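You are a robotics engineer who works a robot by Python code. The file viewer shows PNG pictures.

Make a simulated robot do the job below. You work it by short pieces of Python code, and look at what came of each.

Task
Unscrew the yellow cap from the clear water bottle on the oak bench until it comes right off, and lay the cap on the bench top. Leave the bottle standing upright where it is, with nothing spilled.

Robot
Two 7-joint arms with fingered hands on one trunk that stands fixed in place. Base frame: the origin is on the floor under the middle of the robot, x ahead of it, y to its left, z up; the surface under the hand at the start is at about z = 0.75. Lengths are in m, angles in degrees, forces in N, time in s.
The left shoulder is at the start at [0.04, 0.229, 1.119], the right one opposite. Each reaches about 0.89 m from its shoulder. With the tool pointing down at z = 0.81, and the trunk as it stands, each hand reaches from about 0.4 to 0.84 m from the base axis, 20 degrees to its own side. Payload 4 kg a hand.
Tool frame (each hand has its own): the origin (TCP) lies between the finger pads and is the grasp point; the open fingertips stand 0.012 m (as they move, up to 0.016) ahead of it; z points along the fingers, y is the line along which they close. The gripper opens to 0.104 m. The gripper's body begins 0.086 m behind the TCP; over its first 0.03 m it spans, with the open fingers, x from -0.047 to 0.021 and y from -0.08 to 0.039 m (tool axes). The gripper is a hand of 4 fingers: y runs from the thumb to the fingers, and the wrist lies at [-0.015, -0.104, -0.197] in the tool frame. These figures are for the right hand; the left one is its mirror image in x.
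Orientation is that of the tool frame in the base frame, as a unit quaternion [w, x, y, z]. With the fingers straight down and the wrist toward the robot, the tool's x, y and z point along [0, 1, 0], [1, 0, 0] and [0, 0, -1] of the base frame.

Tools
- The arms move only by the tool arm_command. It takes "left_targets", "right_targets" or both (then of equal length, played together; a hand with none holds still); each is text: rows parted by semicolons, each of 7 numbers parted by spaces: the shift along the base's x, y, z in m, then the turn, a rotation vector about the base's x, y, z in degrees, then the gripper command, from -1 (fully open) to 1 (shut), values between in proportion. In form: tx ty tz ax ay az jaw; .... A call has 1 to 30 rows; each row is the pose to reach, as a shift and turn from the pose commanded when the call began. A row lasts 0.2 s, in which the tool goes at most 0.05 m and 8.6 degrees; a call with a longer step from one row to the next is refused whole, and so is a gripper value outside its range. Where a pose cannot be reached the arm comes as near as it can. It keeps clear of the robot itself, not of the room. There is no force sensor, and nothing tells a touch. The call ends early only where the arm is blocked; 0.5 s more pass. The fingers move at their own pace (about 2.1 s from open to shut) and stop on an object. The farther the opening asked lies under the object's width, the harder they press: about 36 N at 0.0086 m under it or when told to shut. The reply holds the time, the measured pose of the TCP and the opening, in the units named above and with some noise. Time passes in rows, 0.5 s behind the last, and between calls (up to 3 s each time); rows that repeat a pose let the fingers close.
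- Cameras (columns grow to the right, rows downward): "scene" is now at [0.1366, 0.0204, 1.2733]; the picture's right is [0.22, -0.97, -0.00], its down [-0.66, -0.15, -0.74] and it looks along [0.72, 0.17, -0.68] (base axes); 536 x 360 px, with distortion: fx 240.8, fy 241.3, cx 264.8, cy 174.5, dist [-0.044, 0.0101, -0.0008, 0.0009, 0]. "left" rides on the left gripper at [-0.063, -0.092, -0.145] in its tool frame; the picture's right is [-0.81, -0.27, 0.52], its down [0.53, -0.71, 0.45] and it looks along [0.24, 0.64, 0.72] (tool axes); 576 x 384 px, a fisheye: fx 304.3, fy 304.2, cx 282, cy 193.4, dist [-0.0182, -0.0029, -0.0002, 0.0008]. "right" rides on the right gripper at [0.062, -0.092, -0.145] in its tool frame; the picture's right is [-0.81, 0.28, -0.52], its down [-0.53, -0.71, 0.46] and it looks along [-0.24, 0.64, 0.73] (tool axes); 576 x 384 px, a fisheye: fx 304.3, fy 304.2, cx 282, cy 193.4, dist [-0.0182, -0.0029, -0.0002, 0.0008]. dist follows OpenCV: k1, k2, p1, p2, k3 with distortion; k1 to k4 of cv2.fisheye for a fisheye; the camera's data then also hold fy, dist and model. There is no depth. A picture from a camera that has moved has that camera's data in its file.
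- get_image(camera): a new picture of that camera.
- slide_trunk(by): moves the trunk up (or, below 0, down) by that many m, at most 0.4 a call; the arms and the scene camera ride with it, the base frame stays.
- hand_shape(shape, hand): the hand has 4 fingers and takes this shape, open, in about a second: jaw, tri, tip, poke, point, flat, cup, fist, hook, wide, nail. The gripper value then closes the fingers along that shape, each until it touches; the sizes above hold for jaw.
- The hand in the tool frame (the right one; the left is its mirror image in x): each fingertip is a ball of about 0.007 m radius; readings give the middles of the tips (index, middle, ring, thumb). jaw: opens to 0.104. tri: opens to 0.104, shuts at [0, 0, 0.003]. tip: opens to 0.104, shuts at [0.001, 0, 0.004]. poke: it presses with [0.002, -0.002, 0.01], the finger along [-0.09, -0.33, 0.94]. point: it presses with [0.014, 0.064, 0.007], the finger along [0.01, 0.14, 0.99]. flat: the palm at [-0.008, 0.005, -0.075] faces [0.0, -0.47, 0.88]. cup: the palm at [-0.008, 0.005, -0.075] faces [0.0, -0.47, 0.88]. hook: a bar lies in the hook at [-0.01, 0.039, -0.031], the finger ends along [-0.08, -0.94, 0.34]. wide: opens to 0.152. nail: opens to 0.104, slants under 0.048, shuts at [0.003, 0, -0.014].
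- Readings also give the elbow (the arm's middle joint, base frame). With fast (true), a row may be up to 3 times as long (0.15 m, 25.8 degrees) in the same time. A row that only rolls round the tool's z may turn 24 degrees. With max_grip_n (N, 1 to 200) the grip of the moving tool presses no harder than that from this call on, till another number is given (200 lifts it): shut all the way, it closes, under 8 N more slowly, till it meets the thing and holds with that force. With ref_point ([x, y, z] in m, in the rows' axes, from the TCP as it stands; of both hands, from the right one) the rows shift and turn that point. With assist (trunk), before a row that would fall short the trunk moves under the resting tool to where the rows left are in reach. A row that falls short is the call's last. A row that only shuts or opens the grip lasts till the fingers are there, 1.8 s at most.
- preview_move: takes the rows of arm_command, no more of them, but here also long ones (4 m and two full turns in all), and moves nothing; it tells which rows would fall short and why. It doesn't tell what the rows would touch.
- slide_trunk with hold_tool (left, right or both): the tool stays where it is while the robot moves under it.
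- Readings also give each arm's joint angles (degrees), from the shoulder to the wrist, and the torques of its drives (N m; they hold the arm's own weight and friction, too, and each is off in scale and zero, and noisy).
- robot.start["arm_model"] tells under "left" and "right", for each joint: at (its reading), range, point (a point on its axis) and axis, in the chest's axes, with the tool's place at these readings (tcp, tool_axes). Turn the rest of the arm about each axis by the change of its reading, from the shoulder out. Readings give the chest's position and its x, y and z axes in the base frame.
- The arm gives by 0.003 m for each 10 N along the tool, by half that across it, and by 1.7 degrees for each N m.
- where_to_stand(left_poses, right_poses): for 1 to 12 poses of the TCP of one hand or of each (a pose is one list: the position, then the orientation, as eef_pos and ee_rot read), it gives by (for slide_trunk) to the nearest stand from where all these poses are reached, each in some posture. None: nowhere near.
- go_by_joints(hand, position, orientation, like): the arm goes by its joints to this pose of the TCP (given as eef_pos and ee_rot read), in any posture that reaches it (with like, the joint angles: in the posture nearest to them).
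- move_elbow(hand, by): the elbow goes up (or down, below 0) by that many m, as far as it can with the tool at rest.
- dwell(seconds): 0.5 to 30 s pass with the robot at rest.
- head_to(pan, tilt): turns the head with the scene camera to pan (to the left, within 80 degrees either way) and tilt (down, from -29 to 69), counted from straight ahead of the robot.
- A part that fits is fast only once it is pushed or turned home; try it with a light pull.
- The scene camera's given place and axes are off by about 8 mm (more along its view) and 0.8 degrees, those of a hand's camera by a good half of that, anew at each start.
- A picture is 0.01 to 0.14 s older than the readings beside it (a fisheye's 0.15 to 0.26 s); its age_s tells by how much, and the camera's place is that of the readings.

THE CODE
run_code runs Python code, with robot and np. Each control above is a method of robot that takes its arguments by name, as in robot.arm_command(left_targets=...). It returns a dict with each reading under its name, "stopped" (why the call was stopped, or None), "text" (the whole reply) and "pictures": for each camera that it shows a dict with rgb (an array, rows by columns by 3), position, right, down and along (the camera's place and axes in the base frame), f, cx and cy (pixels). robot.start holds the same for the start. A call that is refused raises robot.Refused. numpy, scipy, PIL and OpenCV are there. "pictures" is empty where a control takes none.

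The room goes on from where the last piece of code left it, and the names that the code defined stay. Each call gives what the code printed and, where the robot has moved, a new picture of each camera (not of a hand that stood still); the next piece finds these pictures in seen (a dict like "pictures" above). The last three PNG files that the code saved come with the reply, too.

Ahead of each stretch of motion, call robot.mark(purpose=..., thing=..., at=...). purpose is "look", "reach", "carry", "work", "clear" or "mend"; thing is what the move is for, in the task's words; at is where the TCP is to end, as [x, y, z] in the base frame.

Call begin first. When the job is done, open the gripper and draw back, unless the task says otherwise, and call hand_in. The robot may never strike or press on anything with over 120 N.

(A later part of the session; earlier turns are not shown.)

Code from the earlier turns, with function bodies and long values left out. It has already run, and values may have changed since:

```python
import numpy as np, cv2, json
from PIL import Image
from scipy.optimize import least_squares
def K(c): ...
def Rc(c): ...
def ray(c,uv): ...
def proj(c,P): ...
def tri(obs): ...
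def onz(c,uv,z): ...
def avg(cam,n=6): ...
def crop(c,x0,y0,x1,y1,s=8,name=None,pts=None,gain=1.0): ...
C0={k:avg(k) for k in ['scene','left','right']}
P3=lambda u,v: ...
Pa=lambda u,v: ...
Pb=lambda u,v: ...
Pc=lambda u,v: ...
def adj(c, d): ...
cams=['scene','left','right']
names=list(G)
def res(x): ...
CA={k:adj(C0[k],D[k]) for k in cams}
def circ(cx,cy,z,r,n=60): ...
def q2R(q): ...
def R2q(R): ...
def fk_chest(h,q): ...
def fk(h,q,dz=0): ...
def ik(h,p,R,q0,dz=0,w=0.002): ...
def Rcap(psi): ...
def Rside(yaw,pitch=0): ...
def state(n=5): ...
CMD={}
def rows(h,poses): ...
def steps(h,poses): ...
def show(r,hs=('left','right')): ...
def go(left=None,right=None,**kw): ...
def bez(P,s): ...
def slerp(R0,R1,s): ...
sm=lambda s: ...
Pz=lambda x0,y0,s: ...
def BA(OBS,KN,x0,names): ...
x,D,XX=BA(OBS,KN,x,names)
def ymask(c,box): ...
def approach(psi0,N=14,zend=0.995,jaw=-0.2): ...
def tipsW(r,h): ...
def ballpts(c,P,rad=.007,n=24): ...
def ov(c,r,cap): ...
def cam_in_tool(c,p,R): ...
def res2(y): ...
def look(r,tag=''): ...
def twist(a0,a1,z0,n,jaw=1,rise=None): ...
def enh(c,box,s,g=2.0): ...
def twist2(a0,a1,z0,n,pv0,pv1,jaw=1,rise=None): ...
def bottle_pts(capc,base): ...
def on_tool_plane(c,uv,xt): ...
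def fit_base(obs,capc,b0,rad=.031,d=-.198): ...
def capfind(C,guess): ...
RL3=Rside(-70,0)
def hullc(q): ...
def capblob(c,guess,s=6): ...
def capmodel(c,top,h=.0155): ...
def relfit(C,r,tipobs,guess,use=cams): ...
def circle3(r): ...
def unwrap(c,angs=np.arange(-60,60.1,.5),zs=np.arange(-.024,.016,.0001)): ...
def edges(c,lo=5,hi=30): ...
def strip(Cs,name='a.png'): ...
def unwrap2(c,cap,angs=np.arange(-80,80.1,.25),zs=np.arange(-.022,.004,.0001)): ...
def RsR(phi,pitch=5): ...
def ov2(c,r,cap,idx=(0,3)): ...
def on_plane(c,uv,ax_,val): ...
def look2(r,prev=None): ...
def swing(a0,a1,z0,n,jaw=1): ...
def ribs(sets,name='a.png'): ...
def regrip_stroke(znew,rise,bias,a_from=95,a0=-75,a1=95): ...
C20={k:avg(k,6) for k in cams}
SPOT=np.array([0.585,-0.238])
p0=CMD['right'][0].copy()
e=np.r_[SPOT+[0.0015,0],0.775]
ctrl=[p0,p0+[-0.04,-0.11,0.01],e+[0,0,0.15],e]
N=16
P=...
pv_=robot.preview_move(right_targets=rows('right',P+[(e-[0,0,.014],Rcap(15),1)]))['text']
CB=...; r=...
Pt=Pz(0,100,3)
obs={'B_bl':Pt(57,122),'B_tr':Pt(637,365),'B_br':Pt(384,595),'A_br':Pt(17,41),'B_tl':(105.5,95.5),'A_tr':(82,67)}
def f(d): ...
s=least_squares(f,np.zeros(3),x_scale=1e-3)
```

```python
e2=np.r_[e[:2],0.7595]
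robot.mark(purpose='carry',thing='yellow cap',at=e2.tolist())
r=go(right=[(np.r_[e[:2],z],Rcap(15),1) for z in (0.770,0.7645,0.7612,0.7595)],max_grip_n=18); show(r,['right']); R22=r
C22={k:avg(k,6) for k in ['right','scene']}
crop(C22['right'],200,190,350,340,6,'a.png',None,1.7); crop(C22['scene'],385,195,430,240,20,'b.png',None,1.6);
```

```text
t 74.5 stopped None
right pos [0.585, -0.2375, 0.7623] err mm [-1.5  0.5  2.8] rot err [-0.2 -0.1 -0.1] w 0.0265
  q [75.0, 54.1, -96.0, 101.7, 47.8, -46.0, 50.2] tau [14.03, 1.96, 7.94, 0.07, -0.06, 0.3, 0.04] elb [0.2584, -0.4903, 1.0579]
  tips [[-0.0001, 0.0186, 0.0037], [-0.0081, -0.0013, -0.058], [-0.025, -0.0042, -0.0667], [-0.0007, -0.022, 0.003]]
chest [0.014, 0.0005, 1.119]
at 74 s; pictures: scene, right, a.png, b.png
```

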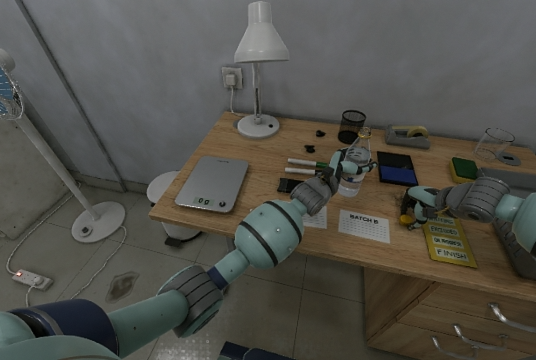

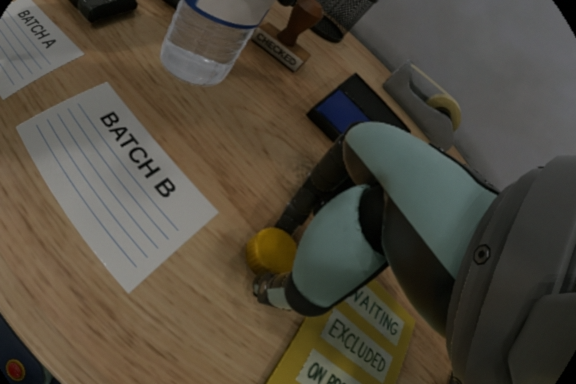

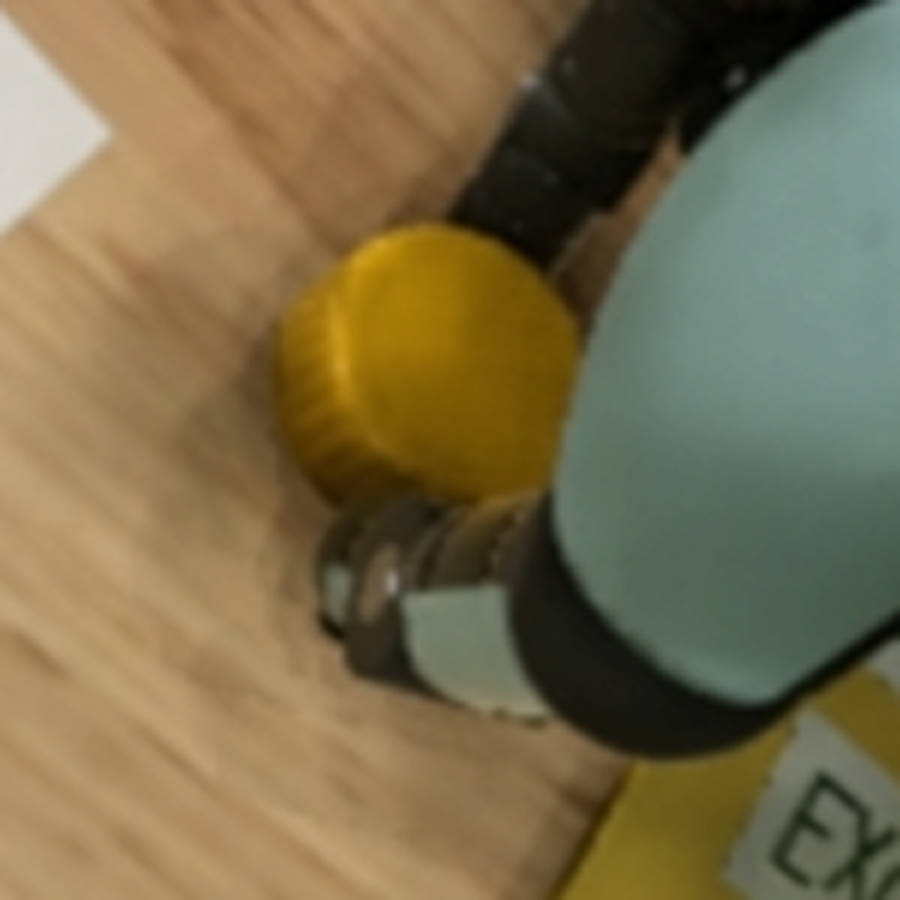

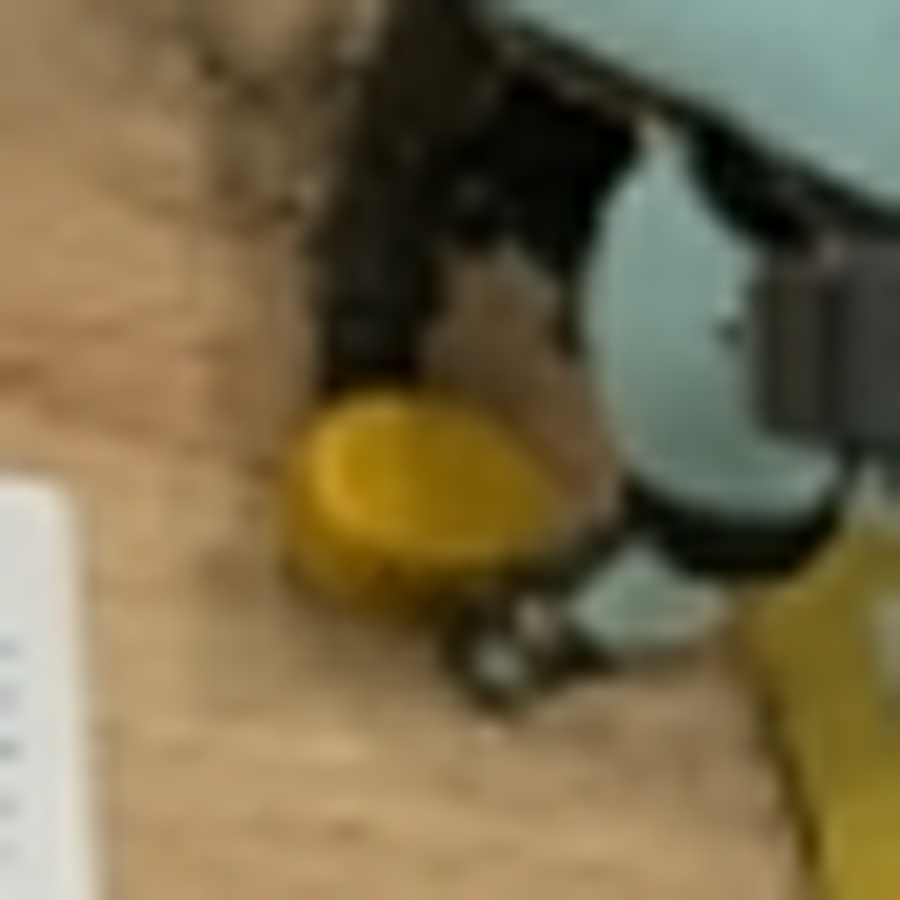

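```python
up=e2+[-0.04,-0.04,0.13]
P=[(e2+[0,0,0.0015],Rcap(15),0.3),(e2+[0,0,0.002],Rcap(15),0.0),(e2+[0,0,0.003],Rcap(15),-0.1)]
P+=[(bez([e2+[0,0,.003],e2+[0,0,0.08],up],sm(i/7)),Rcap(15),-0.1-0.9*sm((i-1)/6)) for i in range(1,8)]
robot.mark(purpose='clear',thing='yellow cap',at=up.tolist())
r=go(right=P); show(r,['right'])
pL=CMD['left'][0].copy(); back=pL+RL3.apply([0,0,-0.135])+[0,0,0.035]
Ls=[(pL+[0,0,0.0005],RL3,0.2),(pL+[0,0,0.001],RL3,-0.1),(pL+[0,0,0.001],RL3,-0.4),(pL+[0,0,0.001],RL3,-0.6),(pL+[0,0,0.001],RL3,-0.6)]
Ls[3]=(pL+[0,0,0.0012],RL3,-0.6)
Ls=Ls[:4]+[(Ls[3][0],RL3,-0.62)]
Ls+=[(bez([Ls[-1][0],pL+RL3.apply([0,0,-0.08]),back],sm(i/10)),RL3,-0.62-0.38*sm((i-2)/4)) for i in range(1,11)]
print(steps('left',Ls).max(0)); pv_=robot.preview_move(left_targets=rows('left',Ls))['text']; print(pv_)
if pv_.startswith('every'):
    robot.mark(purpose='clear',thing='clear water bottle',at=back.tolist())
    r=go(left=Ls); show(r); R23=r
C23={k:avg(k,6) for k in cams}
Image.fromarray(np.hstack([crop(C['scene'],260,100,500,280,4,None,None,1.4) for C in (C0,C23)])).save('a.png')
crop(C23['right'],0,0,400,384,3,'b.png',None,1.5); crop(C23['left'],200,60,576,384,3,'c.png',None,1.3);
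```

```text
t 78.1 stopped None
right pos [0.5455, -0.2778, 0.8913] err mm [-1.   0.2  1.8] rot err [-0.2 -0.1 -0. ] w 0.1007
  q [86.6, 67.1, -90.7, 115.6, 62.9, -57.0, 41.3] tau [13.64, 0.19, 9.0, -1.69, -0.16, 0.49, -0.01] elb [0.2001, -0.5337, 1.1128]
  tips [[-0.0004, 0.056, 0.0028], [-0.009, -0.0041, -0.0475], [-0.0258, -0.0064, -0.0556], [-0.0001, -0.0591, 0.0018]]
chest [0.0136, -0.0003, 1.1213]
[0.021 0.   ]
every row is in reach
left fingertips at the last pose, as now bent (base frame): [[0.659, 0.009, 0.906], [0.646, 0.004, 0.89], [0.651, 0.01, 0.873], [0.618, -0.005, 0.901]]
t 84.0 stopped None
left pos [0.6351, 0.0043, 0.8999] err mm [-2.   0.3  0.9] rot err [0.2 0.1 0.2] w 0.1039
  q [25.2, 20.4, -36.1, 97.6, 12.4, -16.1, 108.1] tau [13.65, 0.62, 4.73, 7.17, -0.14, 0.76, -0.18] elb [0.2015, 0.3312, 0.8328]
  tips [[-0.0075, 0.0588, 0.0031], [0.0105, 0.0594, 0.0039], [0.027, 0.06, 0.0005], [0.0005, -0.0591, 0.0022]]
right pos [0.5434, -0.2766, 0.8901] err mm [-3.1  1.4  0.6] rot err [-0.2 -0.1 -0. ] w 0.1004
  q [87.8, 67.2, -91.8, 115.7, 63.4, -56.8, 41.4] tau [13.45, 0.34, 9.48, -1.34, -0.28, 0.5, 0.0] elb [0.2004, -0.5351, 1.1142]
  tips [[-0.0001, 0.0552, 0.0035], [-0.009, -0.0041, -0.0475], [-0.0258, -0.0064, -0.0556], [-0.0001, -0.0591, 0.0018]]
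chest [0.0139, -0.0005, 1.1199]
at 84 s; pictures: scene, right, left, a.png, b.png, c.png
```

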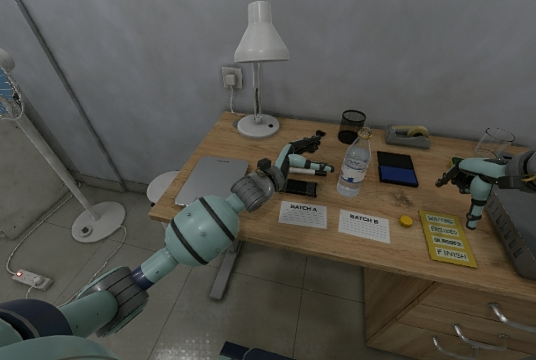

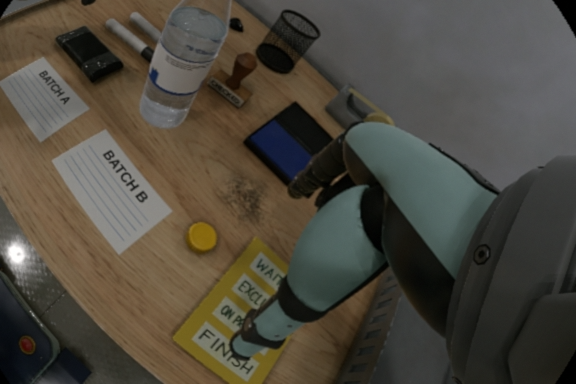

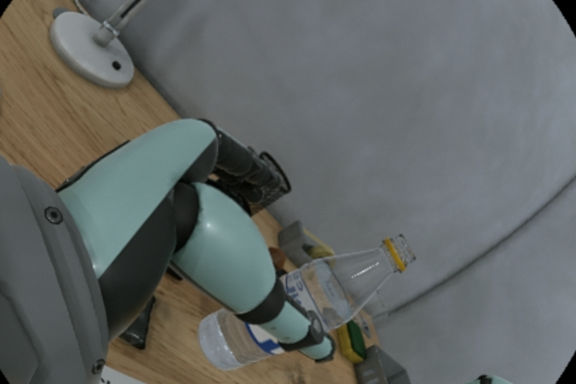

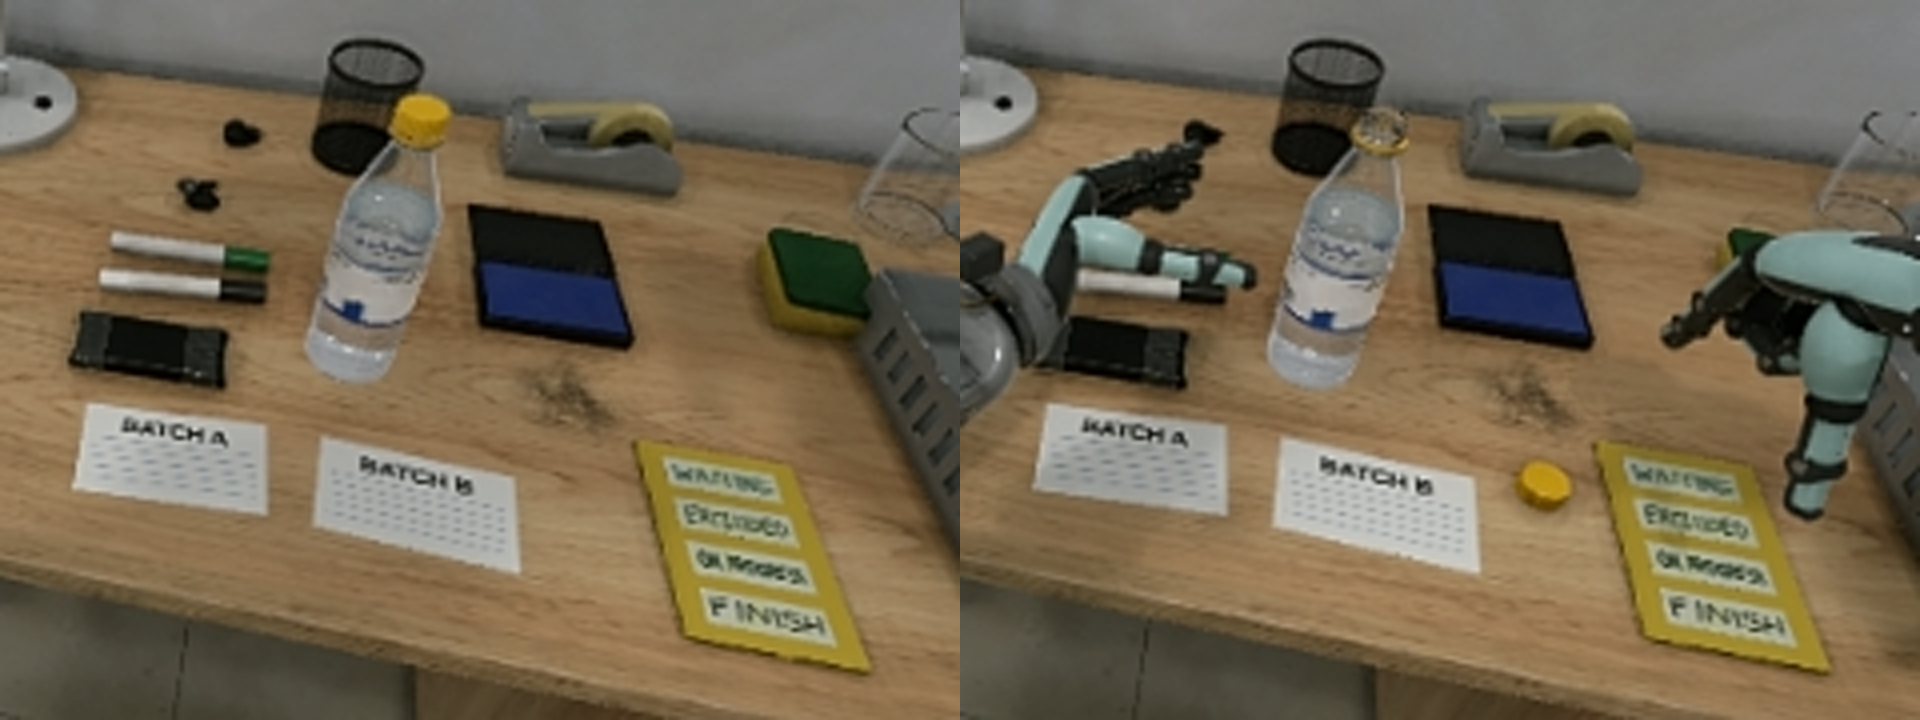

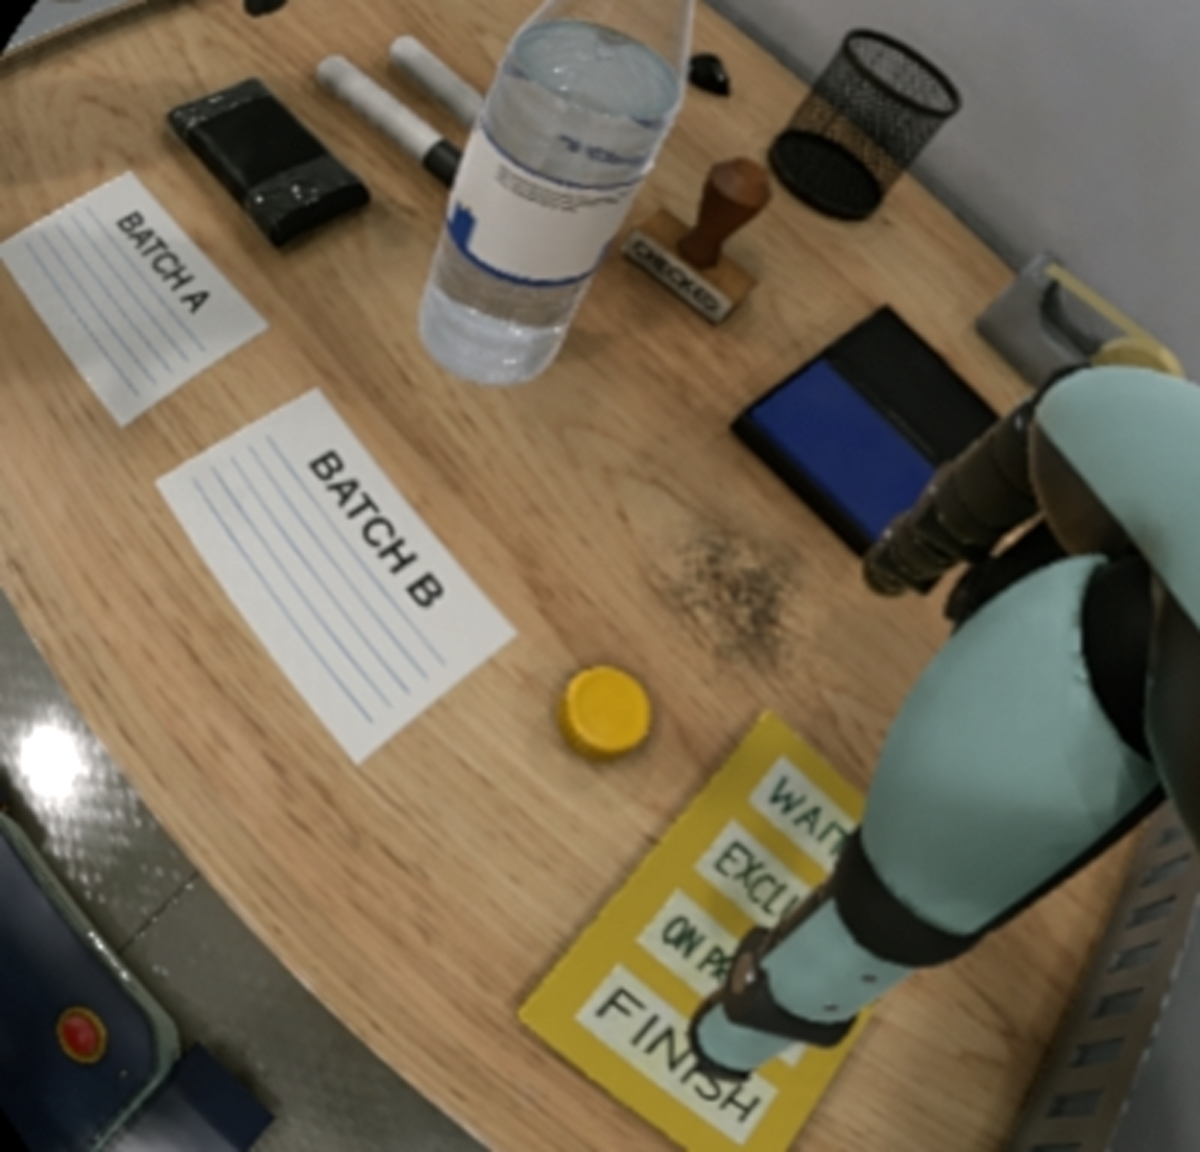

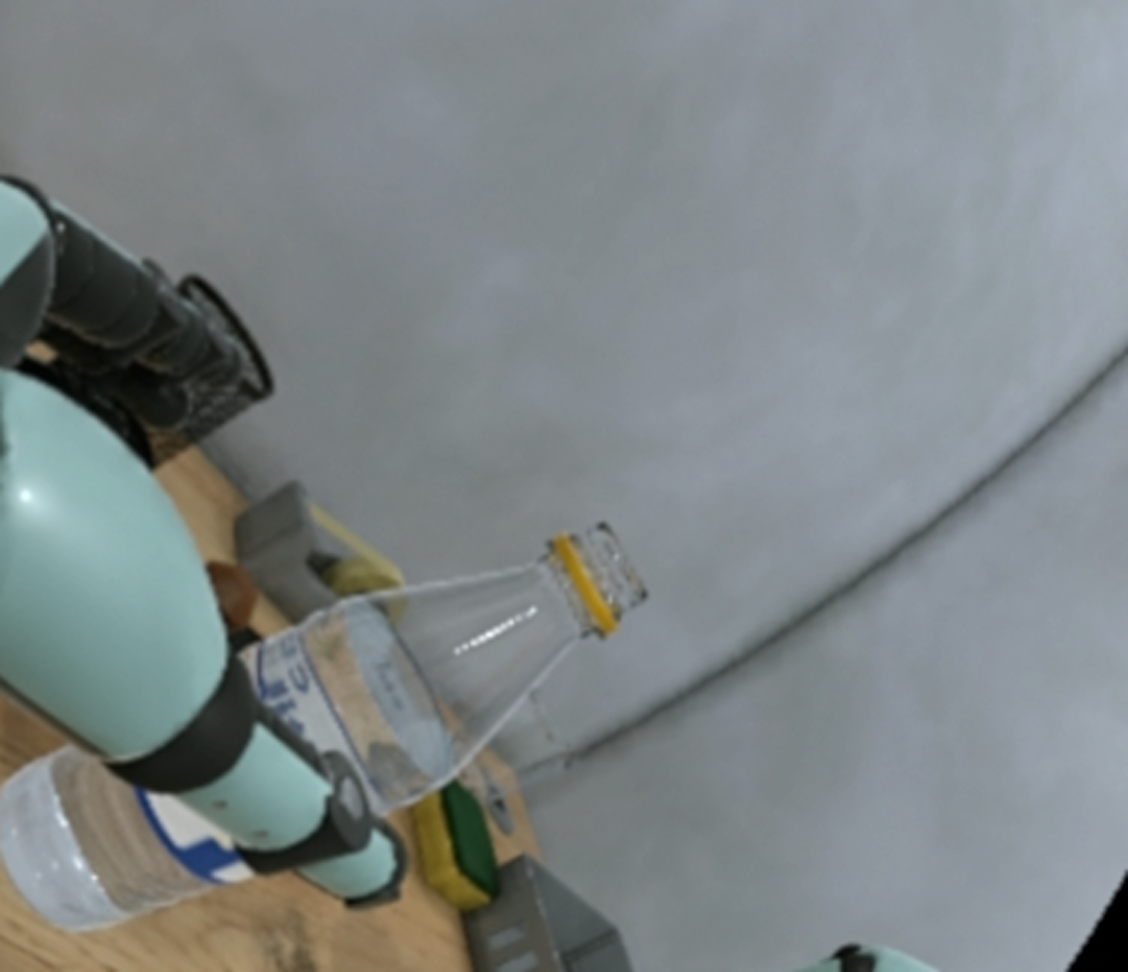

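Request:
hand_in()

```text
Handed in.
```

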